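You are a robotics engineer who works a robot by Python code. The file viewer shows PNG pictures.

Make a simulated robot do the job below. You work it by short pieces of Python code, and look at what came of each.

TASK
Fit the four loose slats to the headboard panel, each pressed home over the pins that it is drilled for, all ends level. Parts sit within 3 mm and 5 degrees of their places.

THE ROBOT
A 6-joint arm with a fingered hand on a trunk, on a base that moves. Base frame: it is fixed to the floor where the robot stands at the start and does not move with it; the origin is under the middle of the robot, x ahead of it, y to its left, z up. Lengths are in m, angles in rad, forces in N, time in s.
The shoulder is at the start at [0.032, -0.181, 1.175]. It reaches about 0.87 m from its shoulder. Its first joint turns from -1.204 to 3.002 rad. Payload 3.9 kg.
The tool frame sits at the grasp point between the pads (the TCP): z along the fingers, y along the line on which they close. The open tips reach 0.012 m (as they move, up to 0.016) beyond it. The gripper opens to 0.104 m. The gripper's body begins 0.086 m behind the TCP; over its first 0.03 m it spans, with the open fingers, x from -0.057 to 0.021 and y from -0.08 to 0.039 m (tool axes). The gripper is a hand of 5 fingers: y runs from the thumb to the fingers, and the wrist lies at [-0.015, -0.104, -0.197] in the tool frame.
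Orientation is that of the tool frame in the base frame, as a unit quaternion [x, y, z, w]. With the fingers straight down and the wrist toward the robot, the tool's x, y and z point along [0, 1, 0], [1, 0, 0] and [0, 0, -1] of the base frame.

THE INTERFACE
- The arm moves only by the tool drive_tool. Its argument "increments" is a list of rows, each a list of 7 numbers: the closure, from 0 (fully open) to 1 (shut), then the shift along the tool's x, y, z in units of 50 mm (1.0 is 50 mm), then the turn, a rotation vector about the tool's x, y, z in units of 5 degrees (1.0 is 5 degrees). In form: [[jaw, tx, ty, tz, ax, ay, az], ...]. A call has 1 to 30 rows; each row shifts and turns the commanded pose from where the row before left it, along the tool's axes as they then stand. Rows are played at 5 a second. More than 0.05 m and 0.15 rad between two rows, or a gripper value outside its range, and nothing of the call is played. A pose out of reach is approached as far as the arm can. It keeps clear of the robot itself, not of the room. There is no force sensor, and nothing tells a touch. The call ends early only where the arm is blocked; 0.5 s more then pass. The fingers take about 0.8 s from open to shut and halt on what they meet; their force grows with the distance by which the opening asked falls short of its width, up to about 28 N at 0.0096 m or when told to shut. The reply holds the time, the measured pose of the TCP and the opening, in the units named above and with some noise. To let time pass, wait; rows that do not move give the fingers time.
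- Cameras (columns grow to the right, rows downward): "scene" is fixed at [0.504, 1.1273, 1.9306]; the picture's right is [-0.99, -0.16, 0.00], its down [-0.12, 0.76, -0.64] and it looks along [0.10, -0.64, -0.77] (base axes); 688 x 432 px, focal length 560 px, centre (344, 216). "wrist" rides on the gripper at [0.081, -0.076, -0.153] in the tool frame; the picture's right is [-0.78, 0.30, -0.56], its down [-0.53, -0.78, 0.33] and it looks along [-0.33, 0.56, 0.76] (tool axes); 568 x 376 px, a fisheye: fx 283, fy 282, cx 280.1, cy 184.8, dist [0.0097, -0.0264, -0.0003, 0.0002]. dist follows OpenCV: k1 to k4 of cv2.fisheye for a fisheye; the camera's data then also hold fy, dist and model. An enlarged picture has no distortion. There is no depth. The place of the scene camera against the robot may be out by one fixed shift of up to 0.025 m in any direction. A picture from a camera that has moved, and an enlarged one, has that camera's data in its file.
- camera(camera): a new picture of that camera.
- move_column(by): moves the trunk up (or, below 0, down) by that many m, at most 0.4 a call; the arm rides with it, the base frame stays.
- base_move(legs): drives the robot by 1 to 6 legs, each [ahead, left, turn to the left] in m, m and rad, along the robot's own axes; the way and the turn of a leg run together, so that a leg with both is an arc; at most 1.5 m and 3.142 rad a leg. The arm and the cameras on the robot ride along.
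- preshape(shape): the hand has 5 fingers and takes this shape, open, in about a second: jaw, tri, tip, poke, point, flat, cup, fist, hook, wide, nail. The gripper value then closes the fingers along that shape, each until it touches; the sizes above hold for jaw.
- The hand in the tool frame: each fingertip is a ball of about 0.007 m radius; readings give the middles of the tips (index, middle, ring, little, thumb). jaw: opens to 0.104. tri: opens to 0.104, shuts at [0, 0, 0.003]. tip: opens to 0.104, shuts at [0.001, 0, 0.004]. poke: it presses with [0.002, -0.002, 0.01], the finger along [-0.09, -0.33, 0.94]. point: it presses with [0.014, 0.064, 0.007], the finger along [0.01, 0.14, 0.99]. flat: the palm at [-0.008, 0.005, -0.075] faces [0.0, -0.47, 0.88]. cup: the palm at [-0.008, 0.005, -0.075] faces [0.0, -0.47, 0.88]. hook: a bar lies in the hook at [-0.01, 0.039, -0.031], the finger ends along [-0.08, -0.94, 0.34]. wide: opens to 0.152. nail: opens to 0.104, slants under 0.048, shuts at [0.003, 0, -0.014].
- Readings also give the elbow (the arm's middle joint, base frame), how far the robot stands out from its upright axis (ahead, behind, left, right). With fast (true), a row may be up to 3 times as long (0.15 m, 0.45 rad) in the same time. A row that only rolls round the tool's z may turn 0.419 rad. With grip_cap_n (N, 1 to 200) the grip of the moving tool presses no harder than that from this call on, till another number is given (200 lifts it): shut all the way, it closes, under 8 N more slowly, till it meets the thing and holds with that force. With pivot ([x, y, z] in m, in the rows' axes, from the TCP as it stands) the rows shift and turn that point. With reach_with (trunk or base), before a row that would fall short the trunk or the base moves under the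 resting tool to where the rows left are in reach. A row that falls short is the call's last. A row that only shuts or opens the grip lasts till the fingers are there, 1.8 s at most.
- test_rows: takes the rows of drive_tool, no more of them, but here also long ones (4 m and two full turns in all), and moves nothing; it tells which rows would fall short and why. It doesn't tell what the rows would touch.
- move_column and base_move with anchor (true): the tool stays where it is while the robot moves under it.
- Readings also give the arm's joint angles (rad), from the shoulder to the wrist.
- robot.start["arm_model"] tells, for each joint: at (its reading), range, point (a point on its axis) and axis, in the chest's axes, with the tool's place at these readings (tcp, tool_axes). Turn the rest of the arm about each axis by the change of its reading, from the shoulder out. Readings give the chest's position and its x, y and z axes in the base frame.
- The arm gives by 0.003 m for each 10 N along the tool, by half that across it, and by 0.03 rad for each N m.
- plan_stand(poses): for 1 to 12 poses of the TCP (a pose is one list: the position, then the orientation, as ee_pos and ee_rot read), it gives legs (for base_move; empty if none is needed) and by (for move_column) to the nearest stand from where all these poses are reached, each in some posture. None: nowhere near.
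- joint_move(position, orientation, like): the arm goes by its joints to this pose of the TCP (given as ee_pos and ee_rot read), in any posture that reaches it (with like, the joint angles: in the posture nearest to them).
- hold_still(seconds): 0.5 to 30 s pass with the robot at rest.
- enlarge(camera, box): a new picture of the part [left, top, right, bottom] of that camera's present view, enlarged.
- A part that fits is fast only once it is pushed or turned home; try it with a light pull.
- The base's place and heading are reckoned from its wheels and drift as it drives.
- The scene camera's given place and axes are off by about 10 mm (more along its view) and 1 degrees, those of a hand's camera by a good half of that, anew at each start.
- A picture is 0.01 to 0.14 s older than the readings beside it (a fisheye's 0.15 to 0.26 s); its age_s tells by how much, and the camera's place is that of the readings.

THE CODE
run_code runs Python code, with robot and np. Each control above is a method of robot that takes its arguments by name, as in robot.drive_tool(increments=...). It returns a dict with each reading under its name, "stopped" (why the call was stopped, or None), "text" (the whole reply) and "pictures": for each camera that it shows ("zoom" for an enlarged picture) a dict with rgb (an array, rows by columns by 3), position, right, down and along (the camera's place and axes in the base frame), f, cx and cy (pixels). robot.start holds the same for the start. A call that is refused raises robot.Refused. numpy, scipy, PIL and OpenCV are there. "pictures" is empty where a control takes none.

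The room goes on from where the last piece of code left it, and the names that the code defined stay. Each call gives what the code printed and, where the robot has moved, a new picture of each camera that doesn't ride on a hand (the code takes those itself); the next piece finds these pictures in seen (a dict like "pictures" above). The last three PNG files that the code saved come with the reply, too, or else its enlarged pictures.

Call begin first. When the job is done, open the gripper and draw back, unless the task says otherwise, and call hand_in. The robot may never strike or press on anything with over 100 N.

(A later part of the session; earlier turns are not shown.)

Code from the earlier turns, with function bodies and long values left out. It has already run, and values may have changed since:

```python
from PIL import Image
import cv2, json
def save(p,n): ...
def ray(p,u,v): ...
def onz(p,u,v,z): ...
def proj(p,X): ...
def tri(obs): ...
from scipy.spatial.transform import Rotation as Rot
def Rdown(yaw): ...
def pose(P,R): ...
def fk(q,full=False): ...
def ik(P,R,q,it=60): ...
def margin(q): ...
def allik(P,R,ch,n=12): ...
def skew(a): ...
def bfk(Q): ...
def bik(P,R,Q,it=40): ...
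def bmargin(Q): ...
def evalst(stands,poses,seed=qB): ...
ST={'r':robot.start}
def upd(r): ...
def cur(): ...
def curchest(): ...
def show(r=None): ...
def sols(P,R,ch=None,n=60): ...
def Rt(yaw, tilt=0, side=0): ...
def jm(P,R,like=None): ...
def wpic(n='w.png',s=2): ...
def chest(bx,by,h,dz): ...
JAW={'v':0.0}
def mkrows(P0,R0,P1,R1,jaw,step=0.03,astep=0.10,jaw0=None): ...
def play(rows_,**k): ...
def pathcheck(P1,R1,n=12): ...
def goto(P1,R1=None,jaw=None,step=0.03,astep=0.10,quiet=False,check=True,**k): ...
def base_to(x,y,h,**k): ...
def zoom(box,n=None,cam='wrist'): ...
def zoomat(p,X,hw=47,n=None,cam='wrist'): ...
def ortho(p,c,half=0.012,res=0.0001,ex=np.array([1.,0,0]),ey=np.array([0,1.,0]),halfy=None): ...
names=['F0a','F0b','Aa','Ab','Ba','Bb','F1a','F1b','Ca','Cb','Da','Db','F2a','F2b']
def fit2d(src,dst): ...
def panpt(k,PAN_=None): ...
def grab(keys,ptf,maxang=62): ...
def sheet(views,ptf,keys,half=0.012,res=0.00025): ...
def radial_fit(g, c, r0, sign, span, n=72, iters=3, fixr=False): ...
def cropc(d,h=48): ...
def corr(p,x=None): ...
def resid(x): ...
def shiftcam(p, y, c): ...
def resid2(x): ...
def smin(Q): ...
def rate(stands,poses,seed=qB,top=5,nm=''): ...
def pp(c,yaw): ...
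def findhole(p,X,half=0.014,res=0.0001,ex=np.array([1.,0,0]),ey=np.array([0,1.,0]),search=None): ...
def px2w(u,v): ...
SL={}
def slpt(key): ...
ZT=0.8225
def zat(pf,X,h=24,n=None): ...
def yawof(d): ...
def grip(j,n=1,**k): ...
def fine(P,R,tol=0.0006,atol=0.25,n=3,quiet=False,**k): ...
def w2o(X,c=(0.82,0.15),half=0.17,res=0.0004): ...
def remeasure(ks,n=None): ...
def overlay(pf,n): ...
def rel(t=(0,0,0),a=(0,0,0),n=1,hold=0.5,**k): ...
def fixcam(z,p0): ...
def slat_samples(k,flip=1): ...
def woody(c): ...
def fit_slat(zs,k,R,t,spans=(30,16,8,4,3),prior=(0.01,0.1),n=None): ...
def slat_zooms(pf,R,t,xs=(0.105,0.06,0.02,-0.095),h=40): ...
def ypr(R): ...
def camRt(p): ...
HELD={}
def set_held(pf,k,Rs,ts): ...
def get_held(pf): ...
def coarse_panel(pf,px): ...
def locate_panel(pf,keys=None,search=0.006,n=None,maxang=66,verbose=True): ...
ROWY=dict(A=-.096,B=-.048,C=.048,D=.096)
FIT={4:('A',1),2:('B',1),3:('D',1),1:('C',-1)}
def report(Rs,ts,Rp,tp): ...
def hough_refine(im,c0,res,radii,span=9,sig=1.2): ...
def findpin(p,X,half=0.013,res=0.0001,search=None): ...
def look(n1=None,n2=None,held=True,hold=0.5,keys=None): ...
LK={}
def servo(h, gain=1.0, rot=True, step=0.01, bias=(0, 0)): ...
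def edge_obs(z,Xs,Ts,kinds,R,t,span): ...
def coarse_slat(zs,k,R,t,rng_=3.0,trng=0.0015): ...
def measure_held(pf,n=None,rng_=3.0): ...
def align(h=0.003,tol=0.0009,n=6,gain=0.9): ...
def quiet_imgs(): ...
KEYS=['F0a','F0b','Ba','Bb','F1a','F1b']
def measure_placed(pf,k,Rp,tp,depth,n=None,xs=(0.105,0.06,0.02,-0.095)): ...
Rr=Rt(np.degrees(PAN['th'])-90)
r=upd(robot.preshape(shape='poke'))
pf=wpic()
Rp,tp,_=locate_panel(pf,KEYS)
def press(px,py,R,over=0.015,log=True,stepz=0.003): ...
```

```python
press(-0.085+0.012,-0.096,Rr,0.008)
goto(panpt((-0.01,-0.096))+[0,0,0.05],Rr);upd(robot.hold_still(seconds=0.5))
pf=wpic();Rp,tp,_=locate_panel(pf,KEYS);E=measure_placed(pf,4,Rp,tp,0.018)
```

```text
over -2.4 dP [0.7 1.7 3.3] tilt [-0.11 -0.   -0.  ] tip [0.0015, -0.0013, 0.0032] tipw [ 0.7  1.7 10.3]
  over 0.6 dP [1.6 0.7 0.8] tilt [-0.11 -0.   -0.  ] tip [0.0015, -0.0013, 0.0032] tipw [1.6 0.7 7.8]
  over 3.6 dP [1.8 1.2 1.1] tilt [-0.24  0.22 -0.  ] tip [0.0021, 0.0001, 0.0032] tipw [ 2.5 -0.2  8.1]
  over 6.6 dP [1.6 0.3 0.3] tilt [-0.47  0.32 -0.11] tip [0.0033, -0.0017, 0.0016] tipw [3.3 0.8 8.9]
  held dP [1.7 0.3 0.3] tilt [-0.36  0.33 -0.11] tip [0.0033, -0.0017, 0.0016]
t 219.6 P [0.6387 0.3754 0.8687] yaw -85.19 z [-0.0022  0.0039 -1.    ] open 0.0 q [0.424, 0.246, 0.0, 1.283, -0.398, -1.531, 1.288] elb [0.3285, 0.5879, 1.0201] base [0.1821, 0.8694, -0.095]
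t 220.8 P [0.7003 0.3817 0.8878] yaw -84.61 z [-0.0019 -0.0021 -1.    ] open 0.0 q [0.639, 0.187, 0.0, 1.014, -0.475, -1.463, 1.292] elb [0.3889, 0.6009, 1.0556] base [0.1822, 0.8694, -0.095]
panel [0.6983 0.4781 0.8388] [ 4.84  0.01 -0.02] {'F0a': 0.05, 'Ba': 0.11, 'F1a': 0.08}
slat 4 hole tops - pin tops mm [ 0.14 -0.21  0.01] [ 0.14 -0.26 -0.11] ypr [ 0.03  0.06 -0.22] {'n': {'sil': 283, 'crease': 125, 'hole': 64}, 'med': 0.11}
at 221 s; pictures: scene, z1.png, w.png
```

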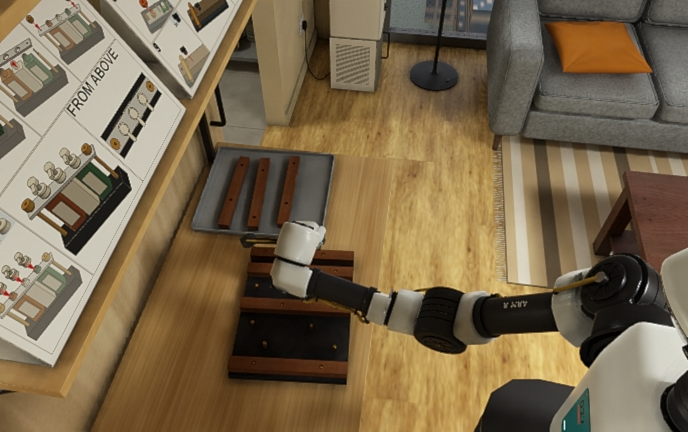

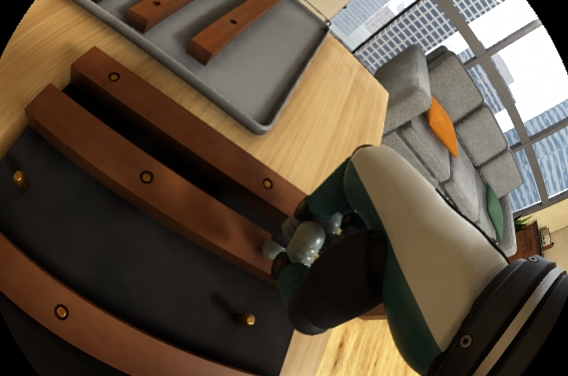

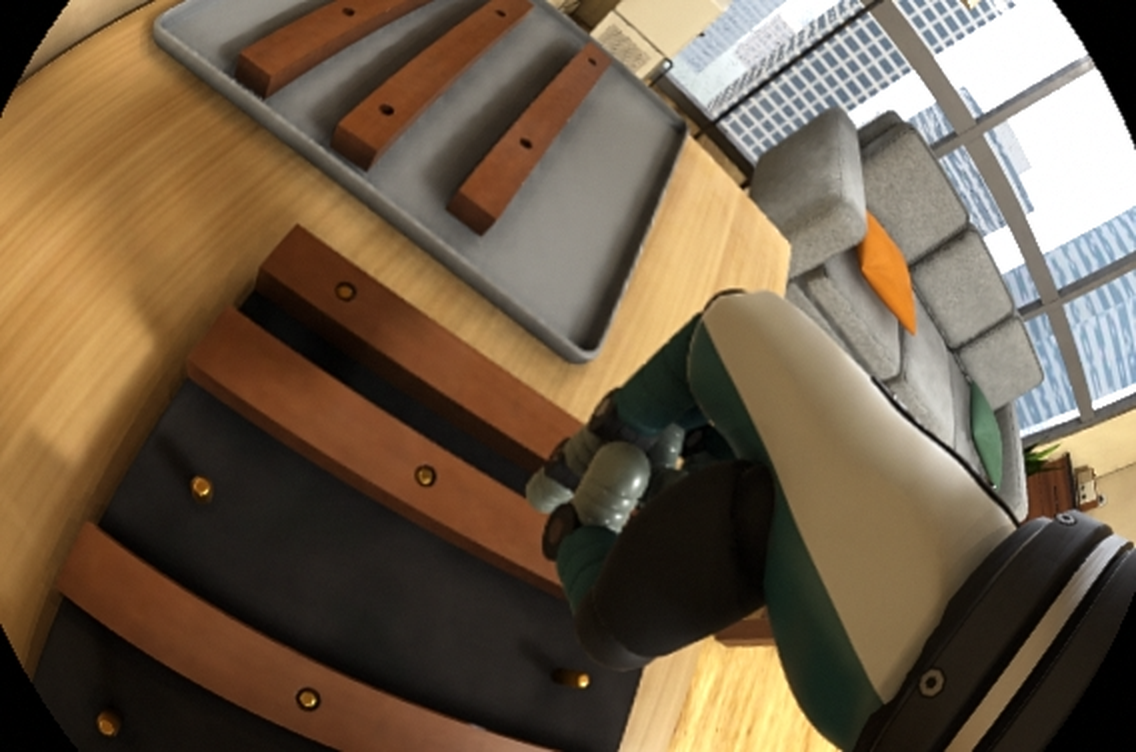

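```python
def pulltest(k,R,px=-0.01,cap=4,shift=0.003):
    row,sg=FIT[k];yv=R[:,1]
    goto(panpt((px,ROWY[row]))+[0,0,0.05],R,quiet=True)
    upd(robot.preshape(shape='tip'));grip(0.66)
    X=panpt((px,ROWY[row]))-yv*shift
    goto(X+[0,0,0.012],R,step=0.012,quiet=True);upd(robot.hold_still(seconds=0.5));P,_=cur()
    goto(X+[0,0,-0.002],R,step=0.005,quiet=True);upd(robot.hold_still(seconds=0.5));show();print(ST['r']['fingertips'][0],ST['r']['fingertips'][4])
    grip(1.0,grip_cap_n=cap)
    rel((0,0,-0.006),n=3);show();print(ST['r']['fingertips'][0],ST['r']['fingertips'][4])
    pf=wpic();Rp,tp,_=locate_panel(pf,KEYS);E=measure_placed(pf,k,Rp,tp,0.018)
    rel((0,0,0.005),n=3);grip(0.66,grip_cap_n=200);rel((0,0,-0.05),n=5)
    return E
E=pulltest(4,Rr)
```

```text
open 0.0337 [[0.0006, 0.0238, 0.0034], [-0.0091, -0.0031, -0.0473], [-0.0247, -0.0073, -0.0554], [-0.0356, -0.0083, -0.0623], [0.0001, -0.0251, 0.0033]]
t 227.7 P [0.6948 0.3846 0.838 ] yaw -85.19 z [ 0.0001 -0.002  -1.    ] open 0.0352 q [0.62, 0.175, 0.0, 0.881, -0.496, -1.339, 1.379] elb [0.3873, 0.6054, 1.0527] base [0.1822, 0.8694, -0.095]
[0.0006, 0.0238, 0.0034] [-0.0001, -0.026, 0.0034]
open 0.0245 [[0.0001, 0.0197, 0.0045], [-0.0091, -0.0031, -0.0549], [-0.025, -0.0063, -0.0616], [-0.0362, -0.0075, -0.0671], [0.0, -0.0183, 0.0023]]
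t 231.1 P [0.6963 0.3848 0.8431] yaw -85.19 z [ 0.0001 -0.002  -1.    ] open 0.0242 q [0.62, 0.175, 0.0, 0.902, -0.492, -1.356, 1.37] elb [0.384, 0.6077, 1.0495] base [0.1821, 0.8694, -0.095]
[0.0004, 0.0213, 0.0035] [0.0, -0.0183, 0.0023]
panel [0.6987 0.4797 0.8378] [ 4.69  0.01 -0.09] {'F0a': 0.15, 'Ba': 0.14, 'Bb': 0.09, 'F1a': 0.05}
slat 4 hole tops - pin tops mm [ 0.2  -0.28  0.32] [ 0.2  -0.34  0.68] ypr [ 0.03 -0.19 -0.22] {'n': {'sil': 240, 'crease': 101, 'hole': 42}, 'med': 0.15}
open 0.0362 [[0.0006, 0.0249, 0.004], [-0.0083, -0.0044, -0.0483], [-0.0255, -0.0075, -0.0561], [-0.0372, -0.0071, -0.0631], [0.0006, -0.0256, 0.0038]]
at 236 s; pictures: scene, w.png
```

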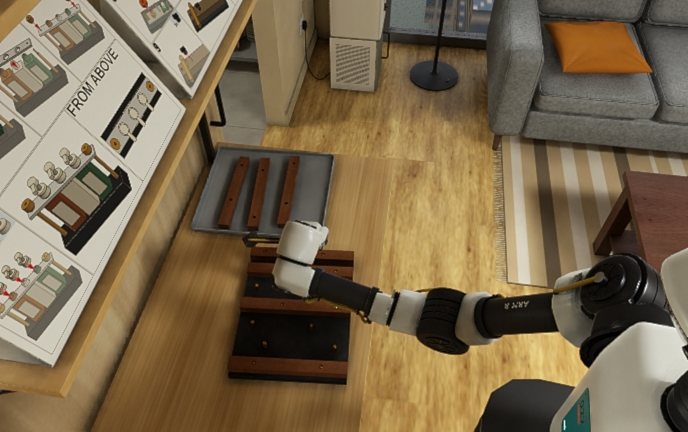

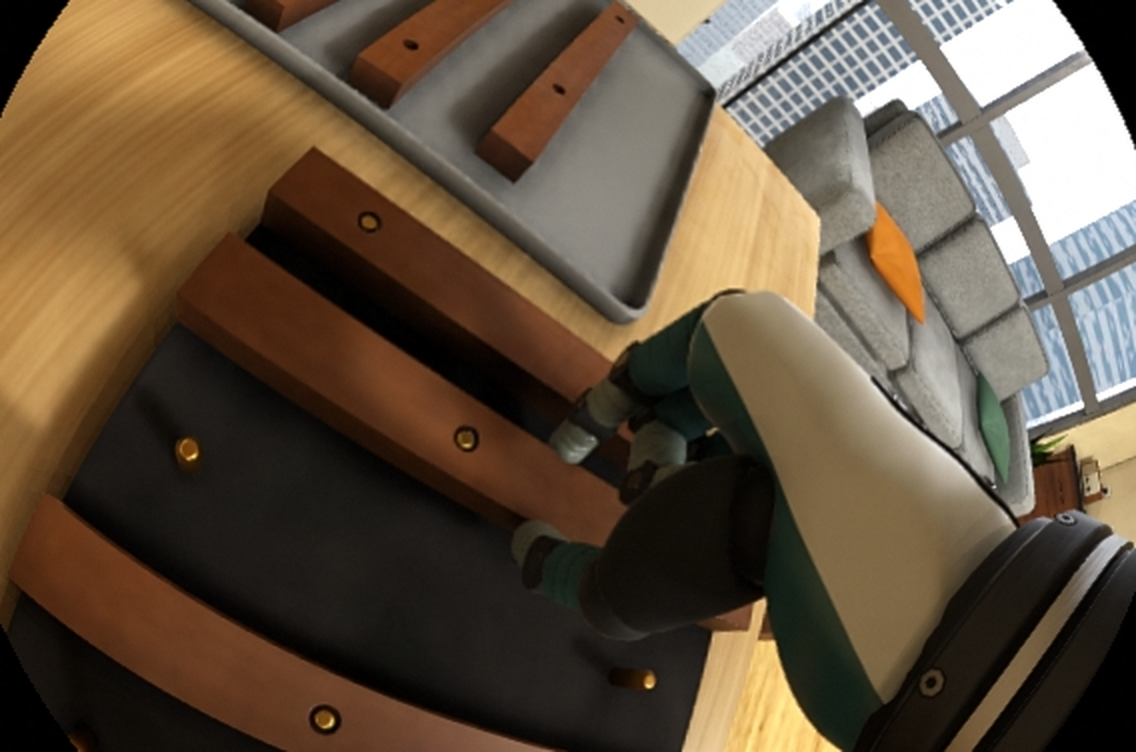

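```python
P,R=cur();goto([P[0],P[1],0.93],R);goto([0.66,0.45,0.93],Rt(-15))
upd(robot.preshape(shape='tri'));grip(0.58)
base_to(0.185,0.40,0.15)
SL.pop(4)
goto([0.78,0.0,0.92],Rt(4))
upd(robot.hold_still(seconds=0.5));overlay(wpic(),'z1.png')
```

```text
t 236.9 P [0.6934 0.3841 0.9295] yaw -85.19 z [-0.0003  0.006  -1.    ] open 0.0353 q [0.641, 0.201, 0.0, 1.155, -0.45, -1.595, 1.229] elb [0.3878, 0.5955, 1.0544] base [0.1822, 0.8694, -0.095]
t 240.5 P [0.6613 0.4496 0.93  ] yaw -14.70 z [ 0.0021 -0.006  -1.    ] open 0.0353 q [0.271, 0.405, 0.0, 1.772, 0.278, -1.386, 0.222] elb [0.2732, 0.5421, 1.0145] base [0.1822, 0.8694, -0.095]
open 0.0443 [[0.0081, 0.029, 0.0041], [-0.0085, 0.029, 0.0031], [-0.0255, -0.0075, -0.0561], [-0.0366, -0.0091, -0.0622], [0.0003, -0.028, 0.0033]]
t 247.6 P [0.7422 0.1073 0.931 ] yaw -1.13 z [ 0.0028 -0.0057 -1.    ] open 0.0447 q [0.272, 0.403, 0.0, 1.77, 0.276, -1.386, 0.222] elb [0.3446, 0.1042, 1.0161] base [0.1857, 0.3974, 0.143]
t 249.6 P [0.7813 0.0005 0.9192] yaw 3.89 z [ 0.  0. -1.] open 0.0447 q [0.382, 0.634, 0.0, 1.433, 0.613, -1.185, -0.014] elb [0.3749, 0.0448, 1.0636] base [0.1858, 0.3973, 0.143]
at 250 s; pictures: scene, w.png, z1.png
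```

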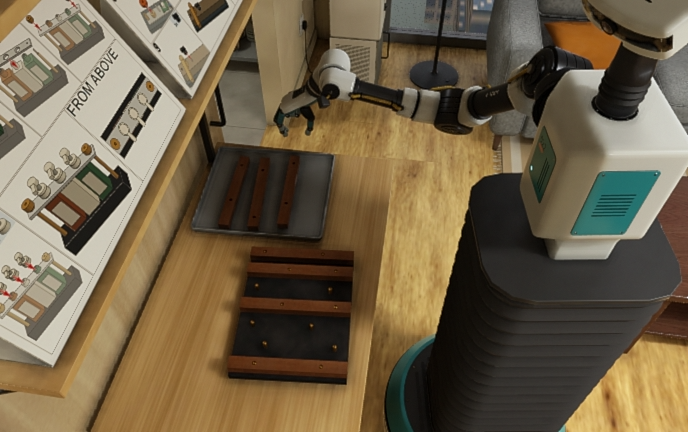

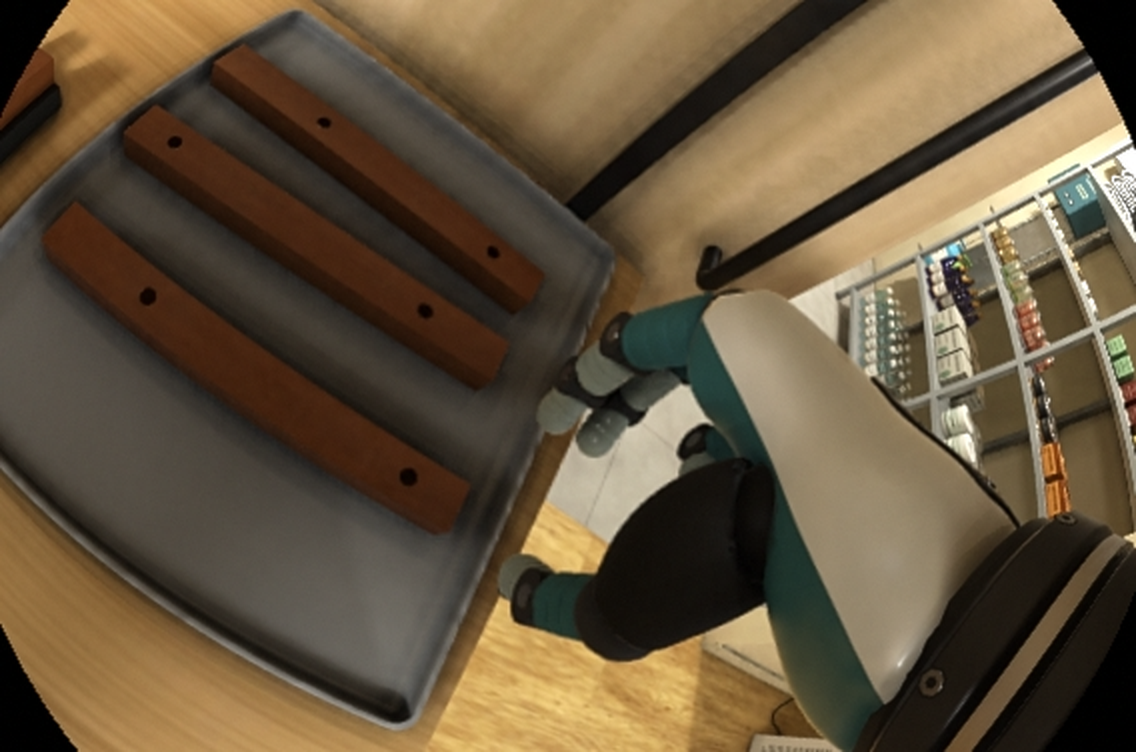

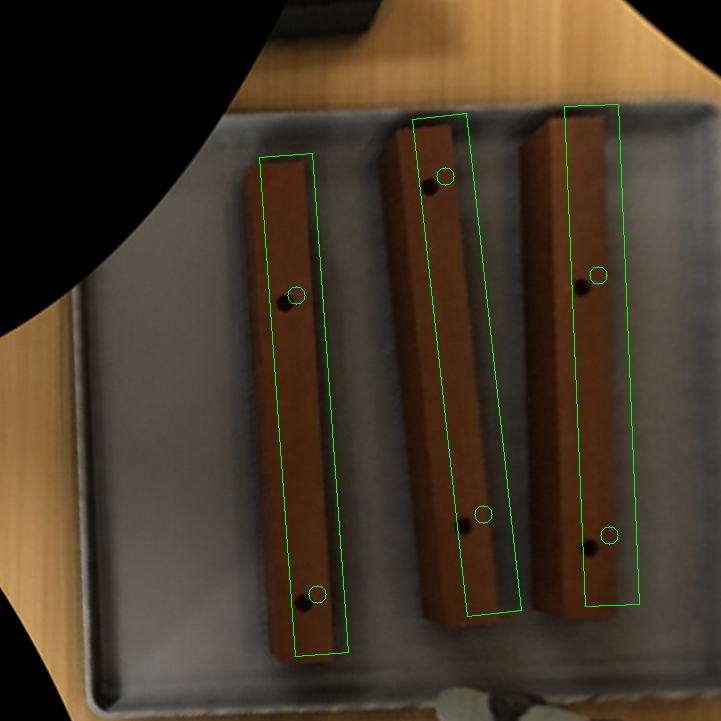

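```python
for k in SL: SL[k]['c']=SL[k]['c']+np.array([-0.008,-0.005,0])
v=remeasure([3,2,1])
def approach(k,shift=0.0):
    c,d=SL[k]['c'],SL[k]['d'];Rg=Rt(yawof(d)-90);c=c-Rg[:,1]*shift
    goto(c+[0,0,0.08],Rg);goto(c+[0,0,0.02],Rg,step=0.015)
    return remeasure(list(SL),'z1.png'),c,Rg
v,c,Rg=approach(3,0.001)
```

```text
3 moved mm [1.7834 0.1904 0.    ] c [0.7856 0.123  0.8225] yaw 93.46025161471613
2 moved mm [-1.6536 -1.3684  0.    ] c [0.8635 0.1412 0.8225] yaw 95.62175983334804
1 moved mm [-1.5477 -2.2961  0.    ] c [0.9312 0.1453 0.8225] yaw 91.64890418857799
t 252.3 P [0.7853 0.1232 0.9012] yaw 3.65 z [-0.0014 -0.0015 -1.    ] open 0.0447 q [0.396, 0.325, 0.0, 1.529, 0.278, -1.272, 0.061] elb [0.3815, 0.1368, 1.0217] base [0.1858, 0.3974, 0.143]
t 253.5 P [0.7843 0.12   0.8412] yaw 3.32 z [-0.0029  0.0027 -1.    ] open 0.0447 q [0.365, 0.291, 0.0, 1.388, 0.255, -1.107, 0.035] elb [0.3727, 0.1465, 1.0138] base [0.1858, 0.3973, 0.143]
3 one hole; off mm [ 0.2089 -0.2956  0.    ]
2 moved mm [ 0.2713 -0.5113  0.    ] c [0.8638 0.1407 0.8225] yaw 95.51778899224479
1 one hole; off mm [ 0.4473 -0.3912  0.    ]
at 254 s; pictures: scene, z1.png
```

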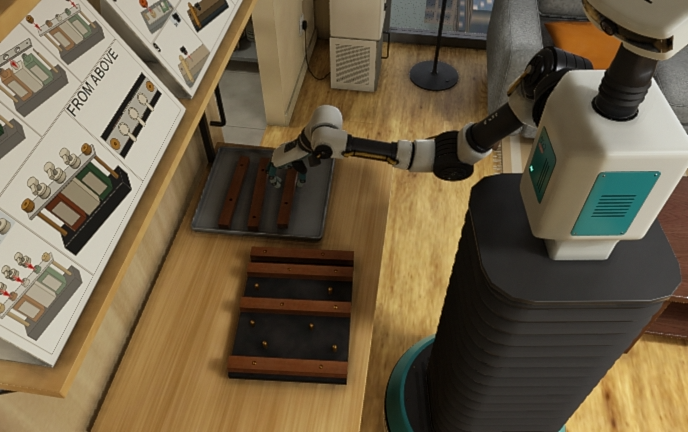

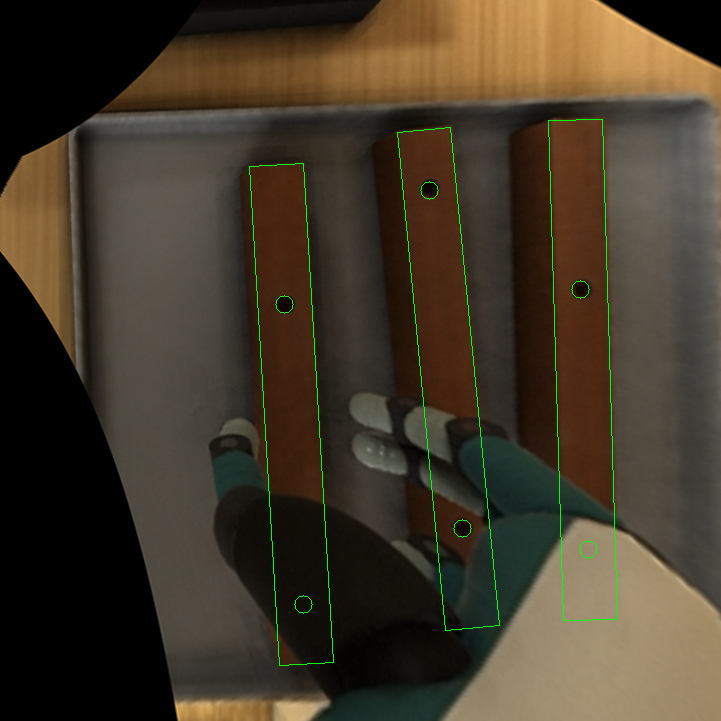

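```python
def grasp(k,c,Rg,depth=0.005):
    goto(c+[0,0,-depth],Rg,step=0.008);upd(robot.hold_still(seconds=0.5));show();print(ST['r']['fingertips'])
    for j in (0.70,0.76,0.82,1.0): grip(j)
    upd(robot.hold_still(seconds=0.5));pf=wpic();P,R=cur()
    HELD.clear();Rs=Rot.from_euler('z',yawof(R[:,0]),degrees=True).as_matrix();d=SL[k]['d'];ts=np.r_[P[:2],ZT];ts=ts+d*((SL[k]['c']-ts)@d)
    set_held(pf,k,Rs,ts);Rs,ts=measure_held(pf,'z2.png');print('in hand',R.T@(ts-P)*1000)
def lift():
    rel((0,0,-0.012),n=3,hold=0);rel((0,0,-0.08),n=6);show();pf=wpic();measure_held(pf,'z2.png')
grasp(3,c,Rg);lift()
```

```text
t 255.9 P [0.7854 0.1243 0.8185] yaw 3.32 z [-0.0029  0.0027 -1.    ] open 0.0447 q [0.365, 0.271, 0.0, 1.316, 0.241, -1.035, 0.021] elb [0.3701, 0.1517, 1.0133] base [0.1858, 0.3973, 0.143]
t 256.4 P [0.7854 0.1243 0.8184] yaw 3.32 z [-0.0029  0.0027 -1.    ] open 0.0447 q [0.365, 0.271, 0.0, 1.316, 0.241, -1.035, 0.021] elb [0.3701, 0.1517, 1.0133] base [0.1858, 0.3973, 0.143]
[[0.0081, 0.029, 0.0041], [-0.0085, 0.029, 0.0031], [-0.0255, -0.0075, -0.0561], [-0.0366, -0.0091, -0.0622], [0.0003, -0.0297, 0.0032]]
open 0.0301 [[0.0075, 0.0215, 0.0039], [-0.0087, 0.0214, 0.0035], [-0.0247, -0.0069, -0.0551], [-0.0361, -0.0077, -0.0617], [0.0, -0.0222, 0.0032]]
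open 0.0255 [[0.0083, 0.0199, 0.0031], [-0.0088, 0.0201, 0.0036], [-0.0248, -0.0063, -0.06], [-0.0353, -0.008, -0.0659], [0.0008, -0.0183, 0.0022]]
open 0.0223 [[0.0072, 0.0197, 0.004], [-0.0092, 0.0194, 0.004], [-0.0241, -0.0064, -0.0635], [-0.0361, -0.0055, -0.0697], [0.0007, -0.0181, 0.0032]]
open 0.0208 [[0.0078, 0.0181, 0.0042], [-0.0087, 0.0185, 0.0037], [-0.0242, -0.0039, -0.0647], [-0.0367, -0.0049, -0.0698], [0.0004, -0.0174, 0.0029]]
slat [0.7866 0.1223 0.8236] [92.71 -0.05 -0.52] {'n': {'sil': 189, 'crease': 98, 'hole': 54}, 'med': 0.46}
  slip mm [-0.6856 -1.1056  1.1122] deg [-0.5166  0.0489 -0.3703]
in hand [-2.0219  1.1145 -5.1122]
t 263.6 P [0.7842 0.1257 0.9102] yaw 3.24 z [-0.0015  0.0014 -1.    ] open 0.0202 q [0.396, 0.321, 0.0, 1.562, 0.267, -1.306, 0.079] elb [0.3784, 0.1391, 1.0215] base [0.1858, 0.3973, 0.143]
slat [0.7848 0.1244 0.9142] [93.31  0.05 -0.22] {'n': {'sil': 172, 'crease': 96, 'hole': 50}, 'med': 0.37}
  slip mm [-0.0407 -0.1076 -0.2878] deg [0.2116 0.0268 0.5482]
at 264 s; pictures: scene, w.png, z2.png
```

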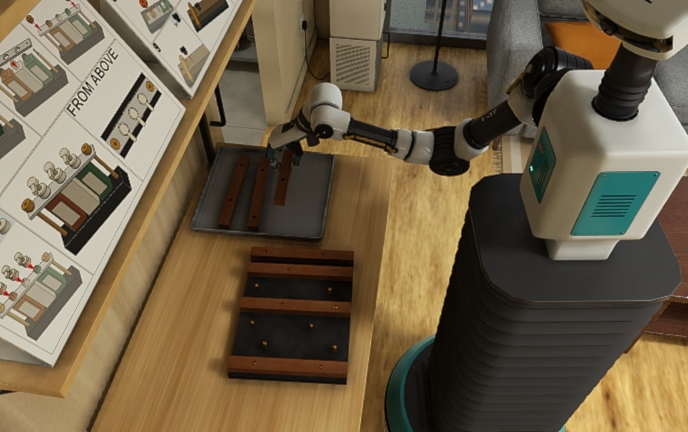

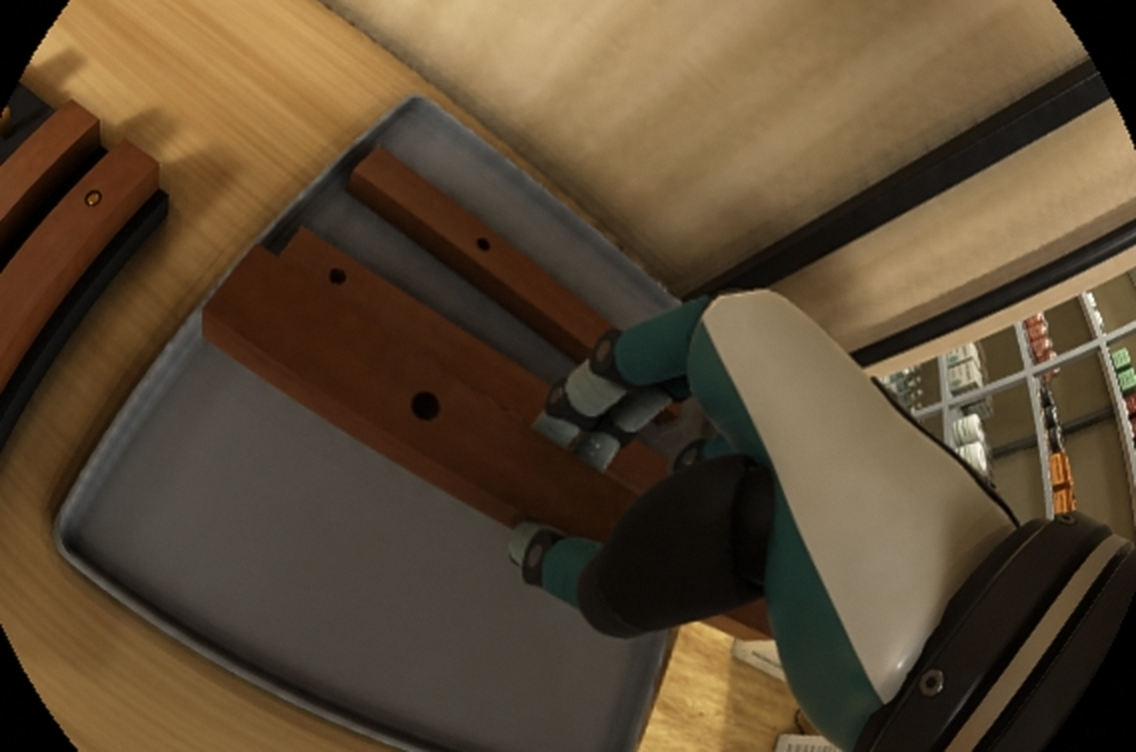

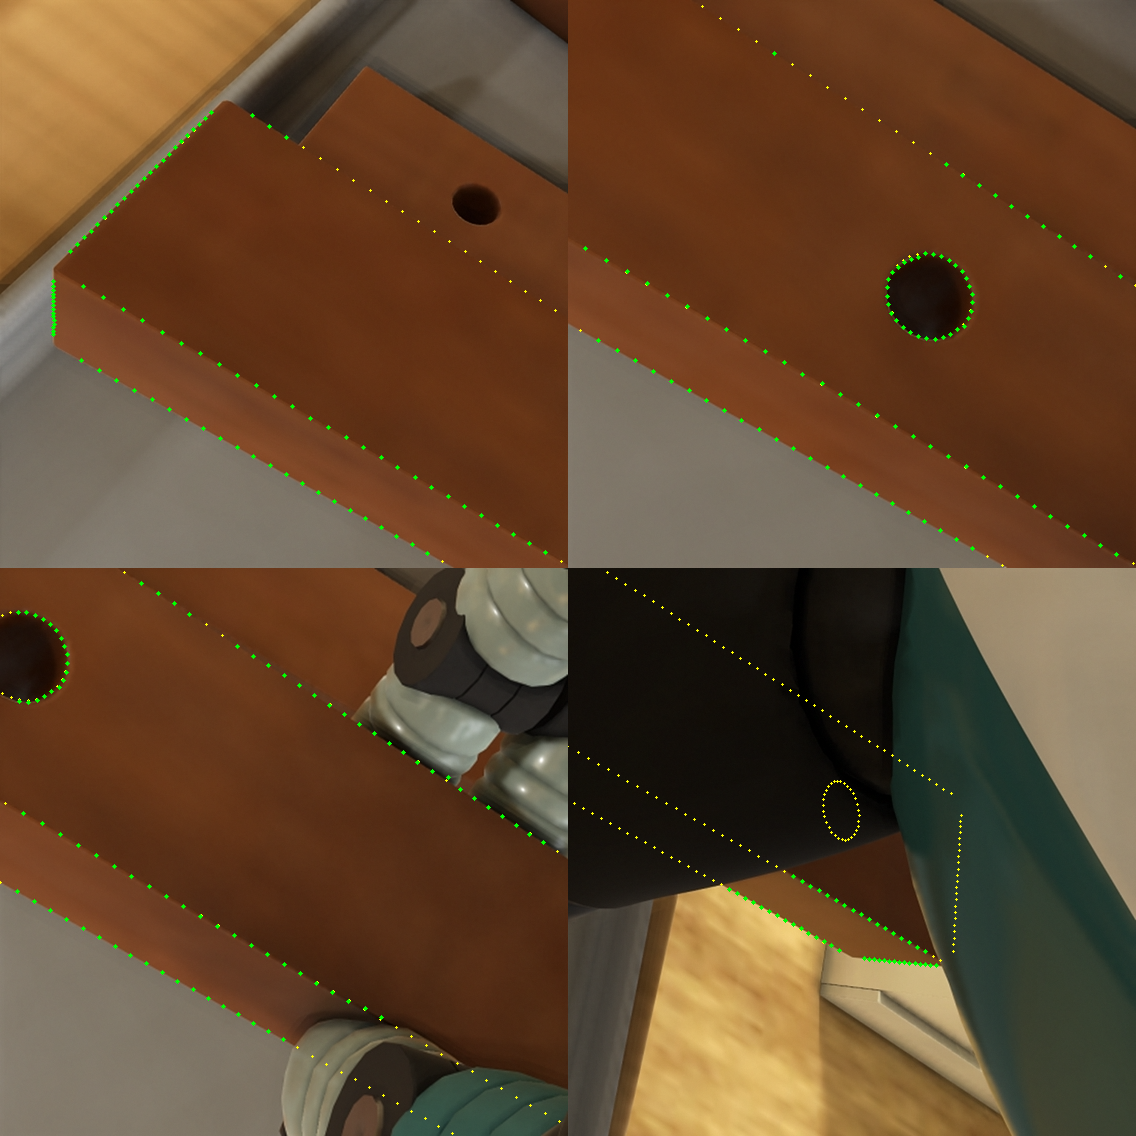

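```python
goto([0.74,0.09,0.93],Rt(0))
base_to(0.18,1.05,-0.1)
tgt=panpt((0,ROWY['D']));print(tgt,pathcheck([tgt[0],tgt[1],0.92],Rt(-85.5),24))
goto([tgt[0],tgt[1],0.92],Rt(-85.5),astep=0.07)
upd(robot.hold_still(seconds=0.6))
def showpred(pf):
    im=cv2.resize(pf['rgb'],None,fx=2,fy=2,interpolation=cv2.INTER_CUBIC)
    for k in names:
        u,v=proj(corr(pf),panpt(k))[0];cv2.circle(im,(int(2*u+.5),int(2*v+.5)),4,(0,255,0),1);cv2.putText(im,k,(int(2*u+6),int(2*v+14)),0,0.4,(0,255,0))
    Image.fromarray(im).save('w.png')
pf=wpic();showpred(pf)
```

```text
t 264.9 P [0.7364 0.0875 0.9302] yaw 0.00 z [ 0.0085 -0.0028 -1.    ] open 0.0197 q [0.23, 0.487, 0.0, 1.789, 0.36, -1.349, 0.234] elb [0.3364, 0.0779, 1.0207] base [0.1858, 0.3973, 0.143]
t 269.5 P [0.6394 0.617  0.9299] yaw -14.13 z [ 0.0065 -0.0051 -1.    ] open 0.0197 q [0.23, 0.487, 0.0, 1.789, 0.36, -1.349, 0.234] elb [0.2495, 0.7031, 1.0208] base [0.1809, 1.0524, -0.111]
[0.6909 0.5754 0.8378] (True, array([ 0.6649,  0.1802,  0.    ,  1.0748, -0.4741, -1.5441,  1.255 ]), np.float64(0.4630349425104985), np.float64(0.049755019618530794))
t 274.2 P [0.6928 0.576  0.9193] yaw -85.64 z [-0.0041  0.0018 -1.    ] open 0.0194 q [0.661, 0.175, 0.0, 1.086, -0.482, -1.557, 1.257] elb [0.3868, 0.7895, 1.0595] base [0.1809, 1.0524, -0.109]
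at 275 s; pictures: scene, w.png
```

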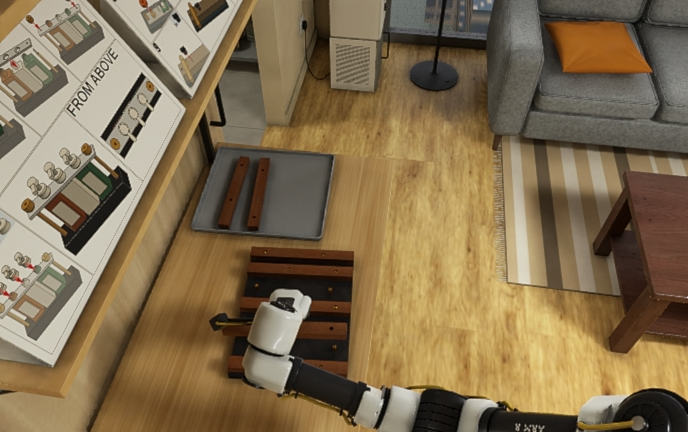

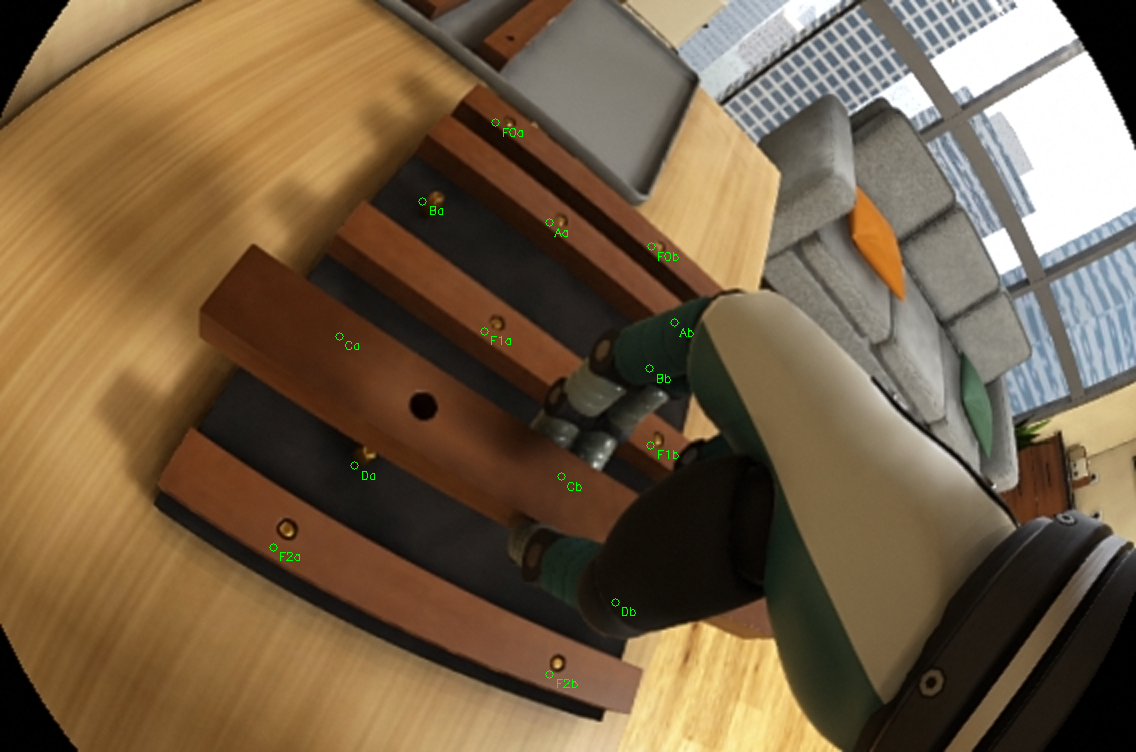

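```python
coarse_panel(pf,dict(F2a=(287,528),F2b=(558,662),F1a=(497,322),Ba=(437,197)))
KEYS=['F2a','F2b','F1a','F1b','Ca','Cb','Ba','Aa']
_look=look
def look(n1=None,n2=None,held=True,hold=0.5,keys=None): return _look(n1,n2,held,hold,keys or KEYS)
look(hold=0);servo(0.015);look('z1.png','z2.png')
servo(0.004);look();quiet_imgs()
```

```text
coarse [0.6955 0.4709] 3.8706467848435437 0.0008609885955133123
panel [0.6947 0.4717 0.8388] [ 3.7  -0.04 -0.2 ] {'F2a': 0.17, 'F2b': 0.15, 'F1a': 0.24, 'F1b': 0.12, 'Ba': 0.06, 'Aa': 0.15}
slat [0.6928 0.5742 0.9236] [ 4.69 -0.24 -0.87] {'n': {'sil': 203, 'crease': 95, 'hole': 36}, 'med': 0.3}
  slip mm [0.6144 0.2677 0.228 ] deg [-0.5056 -0.0053  0.3443]
  hole bottoms - pin tops (panel axes, mm): [ 4.86  7.04 64.39] [ 4.88  4.46 65.54] yaw,pitch,roll [ 0.99 -0.44 -0.81]
drop F1b 8.245362904866349
panel [0.6959 0.4695 0.8388] [ 3.86 -0.02 -0.23] {'F2a': 0.16, 'F2b': 0.21, 'F1a': 0.2, 'Ca': 0.19, 'Ba': 0.12, 'Aa': 0.01}
slat [0.6875 0.5651 0.8743] [1.64 0.02 0.39] {'n': {'sil': 207, 'crease': 96, 'hole': 50}, 'med': 0.22}
  slip mm [-0.5401 -0.1833 -0.3163] deg [ 0.4215  0.2567 -2.1565]
  hole bottoms - pin tops (panel axes, mm): [-1.93 -2.07 15.42] [-1.82  3.73 15.95] yaw,pitch,roll [-2.22 -0.2   0.41]
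panel [0.694  0.4698 0.8389] [ 3.79  0.   -0.18] {'F2a': 0.18, 'F2b': 0.27, 'F1a': 0.17, 'Ca': 0.21, 'Cb': 0.28, 'Ba': 0.05, 'Aa': 0.06}
slat [0.6883 0.5654 0.8625] [ 3.98 -0.01  0.08] {'n': {'sil': 207, 'crease': 93, 'hole': 46}, 'med': 0.21}
  slip mm [-0.0453  0.0509  0.0609] deg [-0.0068 -0.043   0.0048]
  hole bottoms - pin tops (panel axes, mm): [ 0.71 -0.1   3.39] [ 0.71 -0.6   3.87] yaw,pitch,roll [ 0.19 -0.18  0.09]
at 278 s; pictures: scene, z1.png, z2.png, w.png
```

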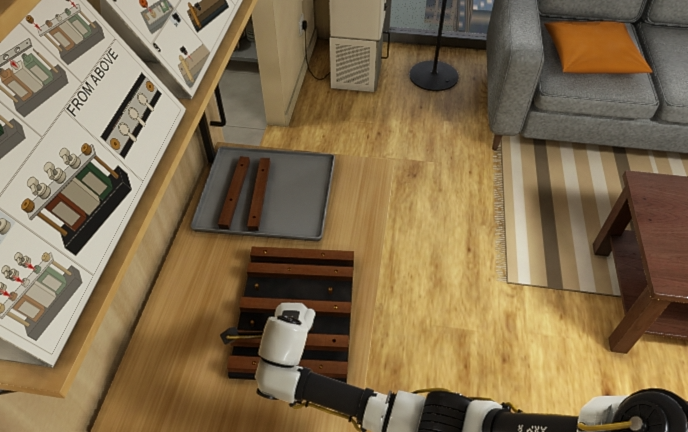

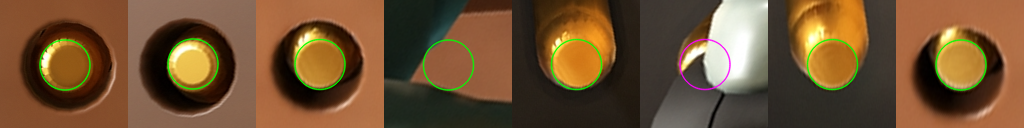

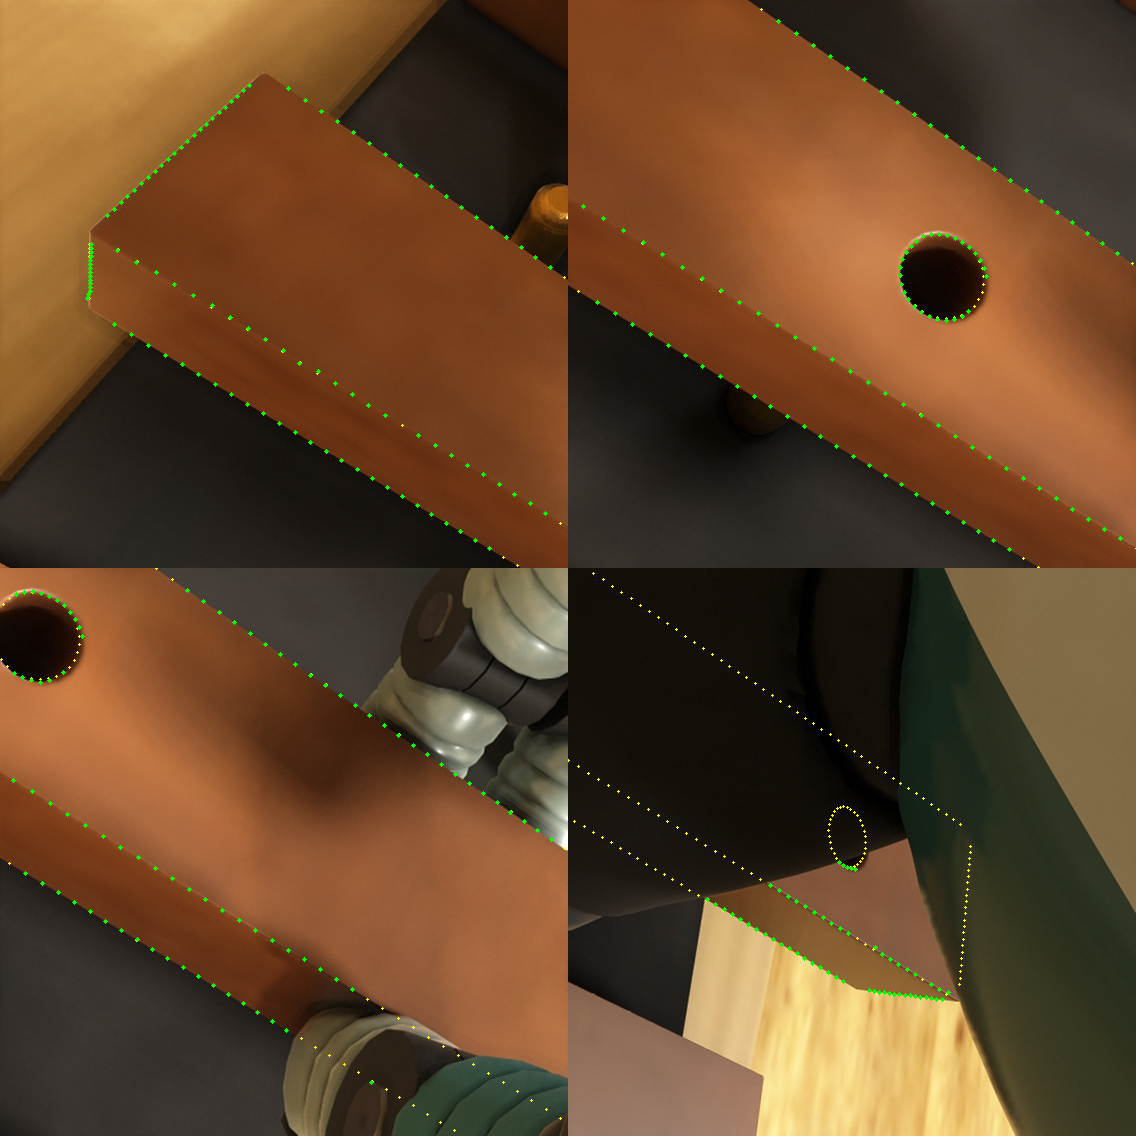

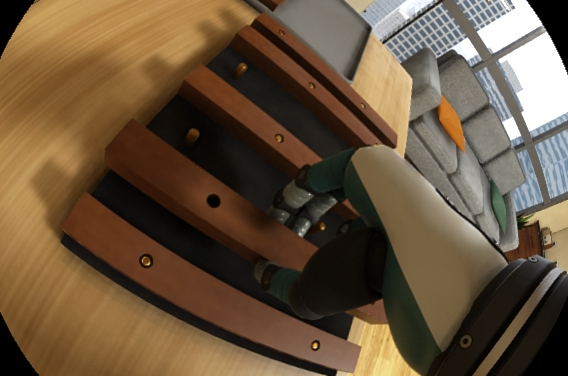

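```python
KEYS=['F2a','F2b','F1a','Ca','Ba','Aa']
servo(-0.005,gain=0.8,step=0.005);look();show();quiet_imgs()
```

```text
panel [0.694  0.4713 0.8387] [ 3.75  0.1  -0.21] {'F2a': 0.09, 'F2b': 0.15, 'F1a': 0.24, 'Ca': 0.25, 'Ba': 0.13, 'Aa': 0.04}
slat [0.688  0.5671 0.8534] [ 3.7   0.5  -0.27] {'n': {'sil': 206, 'crease': 96, 'hole': 45}, 'med': 0.19}
  slip mm [-0.2026 -0.0443 -0.0604] deg [-0.0302 -0.1219 -0.175 ]
  hole bottoms - pin tops (panel axes, mm): [ 0.48 -0.19 -5.09] [ 0.49 -0.07 -5.84] yaw,pitch,roll [-0.04  0.28 -0.35]
t 280.3 P [0.6893 0.569  0.8488] yaw -84.50 z [ 0.0138  0.0047 -0.9999] open 0.0199 q [0.618, 0.178, 0.0, 0.927, -0.478, -1.356, 1.344] elb [0.3748, 0.7914, 1.0509] base [0.1809, 1.0524, -0.109]
at 280 s; pictures: scene, w.png
```

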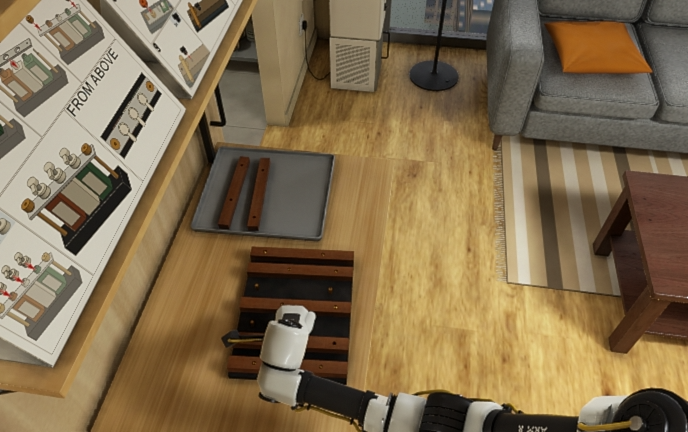

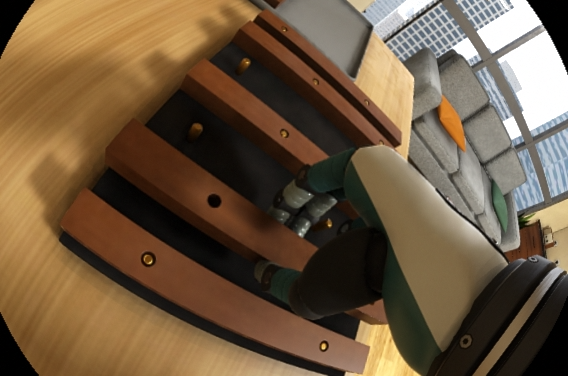

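```python
rel((-0.0003,0,0.009),n=4,hold=0);look();show()
if LK['E'][:,2].max()<-0.010:
    grip(0.76);grip(0.68);rel((0,0,-0.045),n=6);show()
    pf=wpic();Rp,tp,_=locate_panel(pf,KEYS);E=measure_placed(pf,3,Rp,tp,0.018)
```

```text
panel [0.6956 0.4709 0.8378] [ 3.88  0.06 -0.2 ] {'F2a': 0.11, 'F2b': 0.16, 'F1a': 0.25, 'Ca': 0.25, 'Ba': 0.13, 'Aa': 0.02}
slat [0.6887 0.5666 0.8446] [ 3.8   0.93 -0.05] {'n': {'sil': 207, 'crease': 98, 'hole': 45}, 'med': 0.17}
  slip mm [-0.4249 -0.1255  0.0451] deg [ 0.2489 -0.4108 -0.0452]
  hole bottoms - pin tops (panel axes, mm): [ -0.14  -0.18 -12.62] [ -0.13   0.03 -14.52] yaw,pitch,roll [-0.08  0.73 -0.09]
t 282.0 P [0.6877 0.5681 0.8416] yaw -84.50 z [ 0.0138  0.0047 -0.9999] open 0.02 q [0.616, 0.176, 0.0, 0.904, -0.482, -1.332, 1.358] elb [0.3767, 0.7904, 1.0519] base [0.1809, 1.0524, -0.109]
open 0.0268 [[0.0083, 0.0211, 0.004], [-0.0098, 0.0213, 0.0033], [-0.0242, -0.0039, -0.0647], [-0.0367, -0.0049, -0.0698], [0.0011, -0.0205, 0.0025]]
open 0.0355 [[0.008, 0.0231, 0.0042], [-0.008, 0.0239, 0.0041], [-0.0245, -0.008, -0.0565], [-0.0363, -0.0076, -0.0615], [-0.0003, -0.0237, 0.0038]]
t 286.0 P [0.6873 0.5675 0.8863] yaw -84.38 z [ 0.0118  0.0046 -0.9999] open 0.0348 q [0.618, 0.19, 0.0, 1.051, -0.456, -1.461, 1.281] elb [0.3761, 0.786, 1.0514] base [0.1809, 1.0524, -0.109]
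panel [0.6934 0.4699 0.838 ] [ 3.76  0.08 -0.25] {'F2a': 0.15, 'F2b': 0.25, 'F1a': 0.21, 'Ca': 0.21, 'Ba': 0.13, 'Aa': 0.02}
slat 3 hole tops - pin tops mm [ 0.42 -0.15 -0.92] [0.43 0.23 0.33] ypr [-0.14 -0.48 -0.28] {'n': {'sil': 308, 'crease': 119, 'hole': 64}, 'med': 0.2}
at 286 s; pictures: scene, w.png
```

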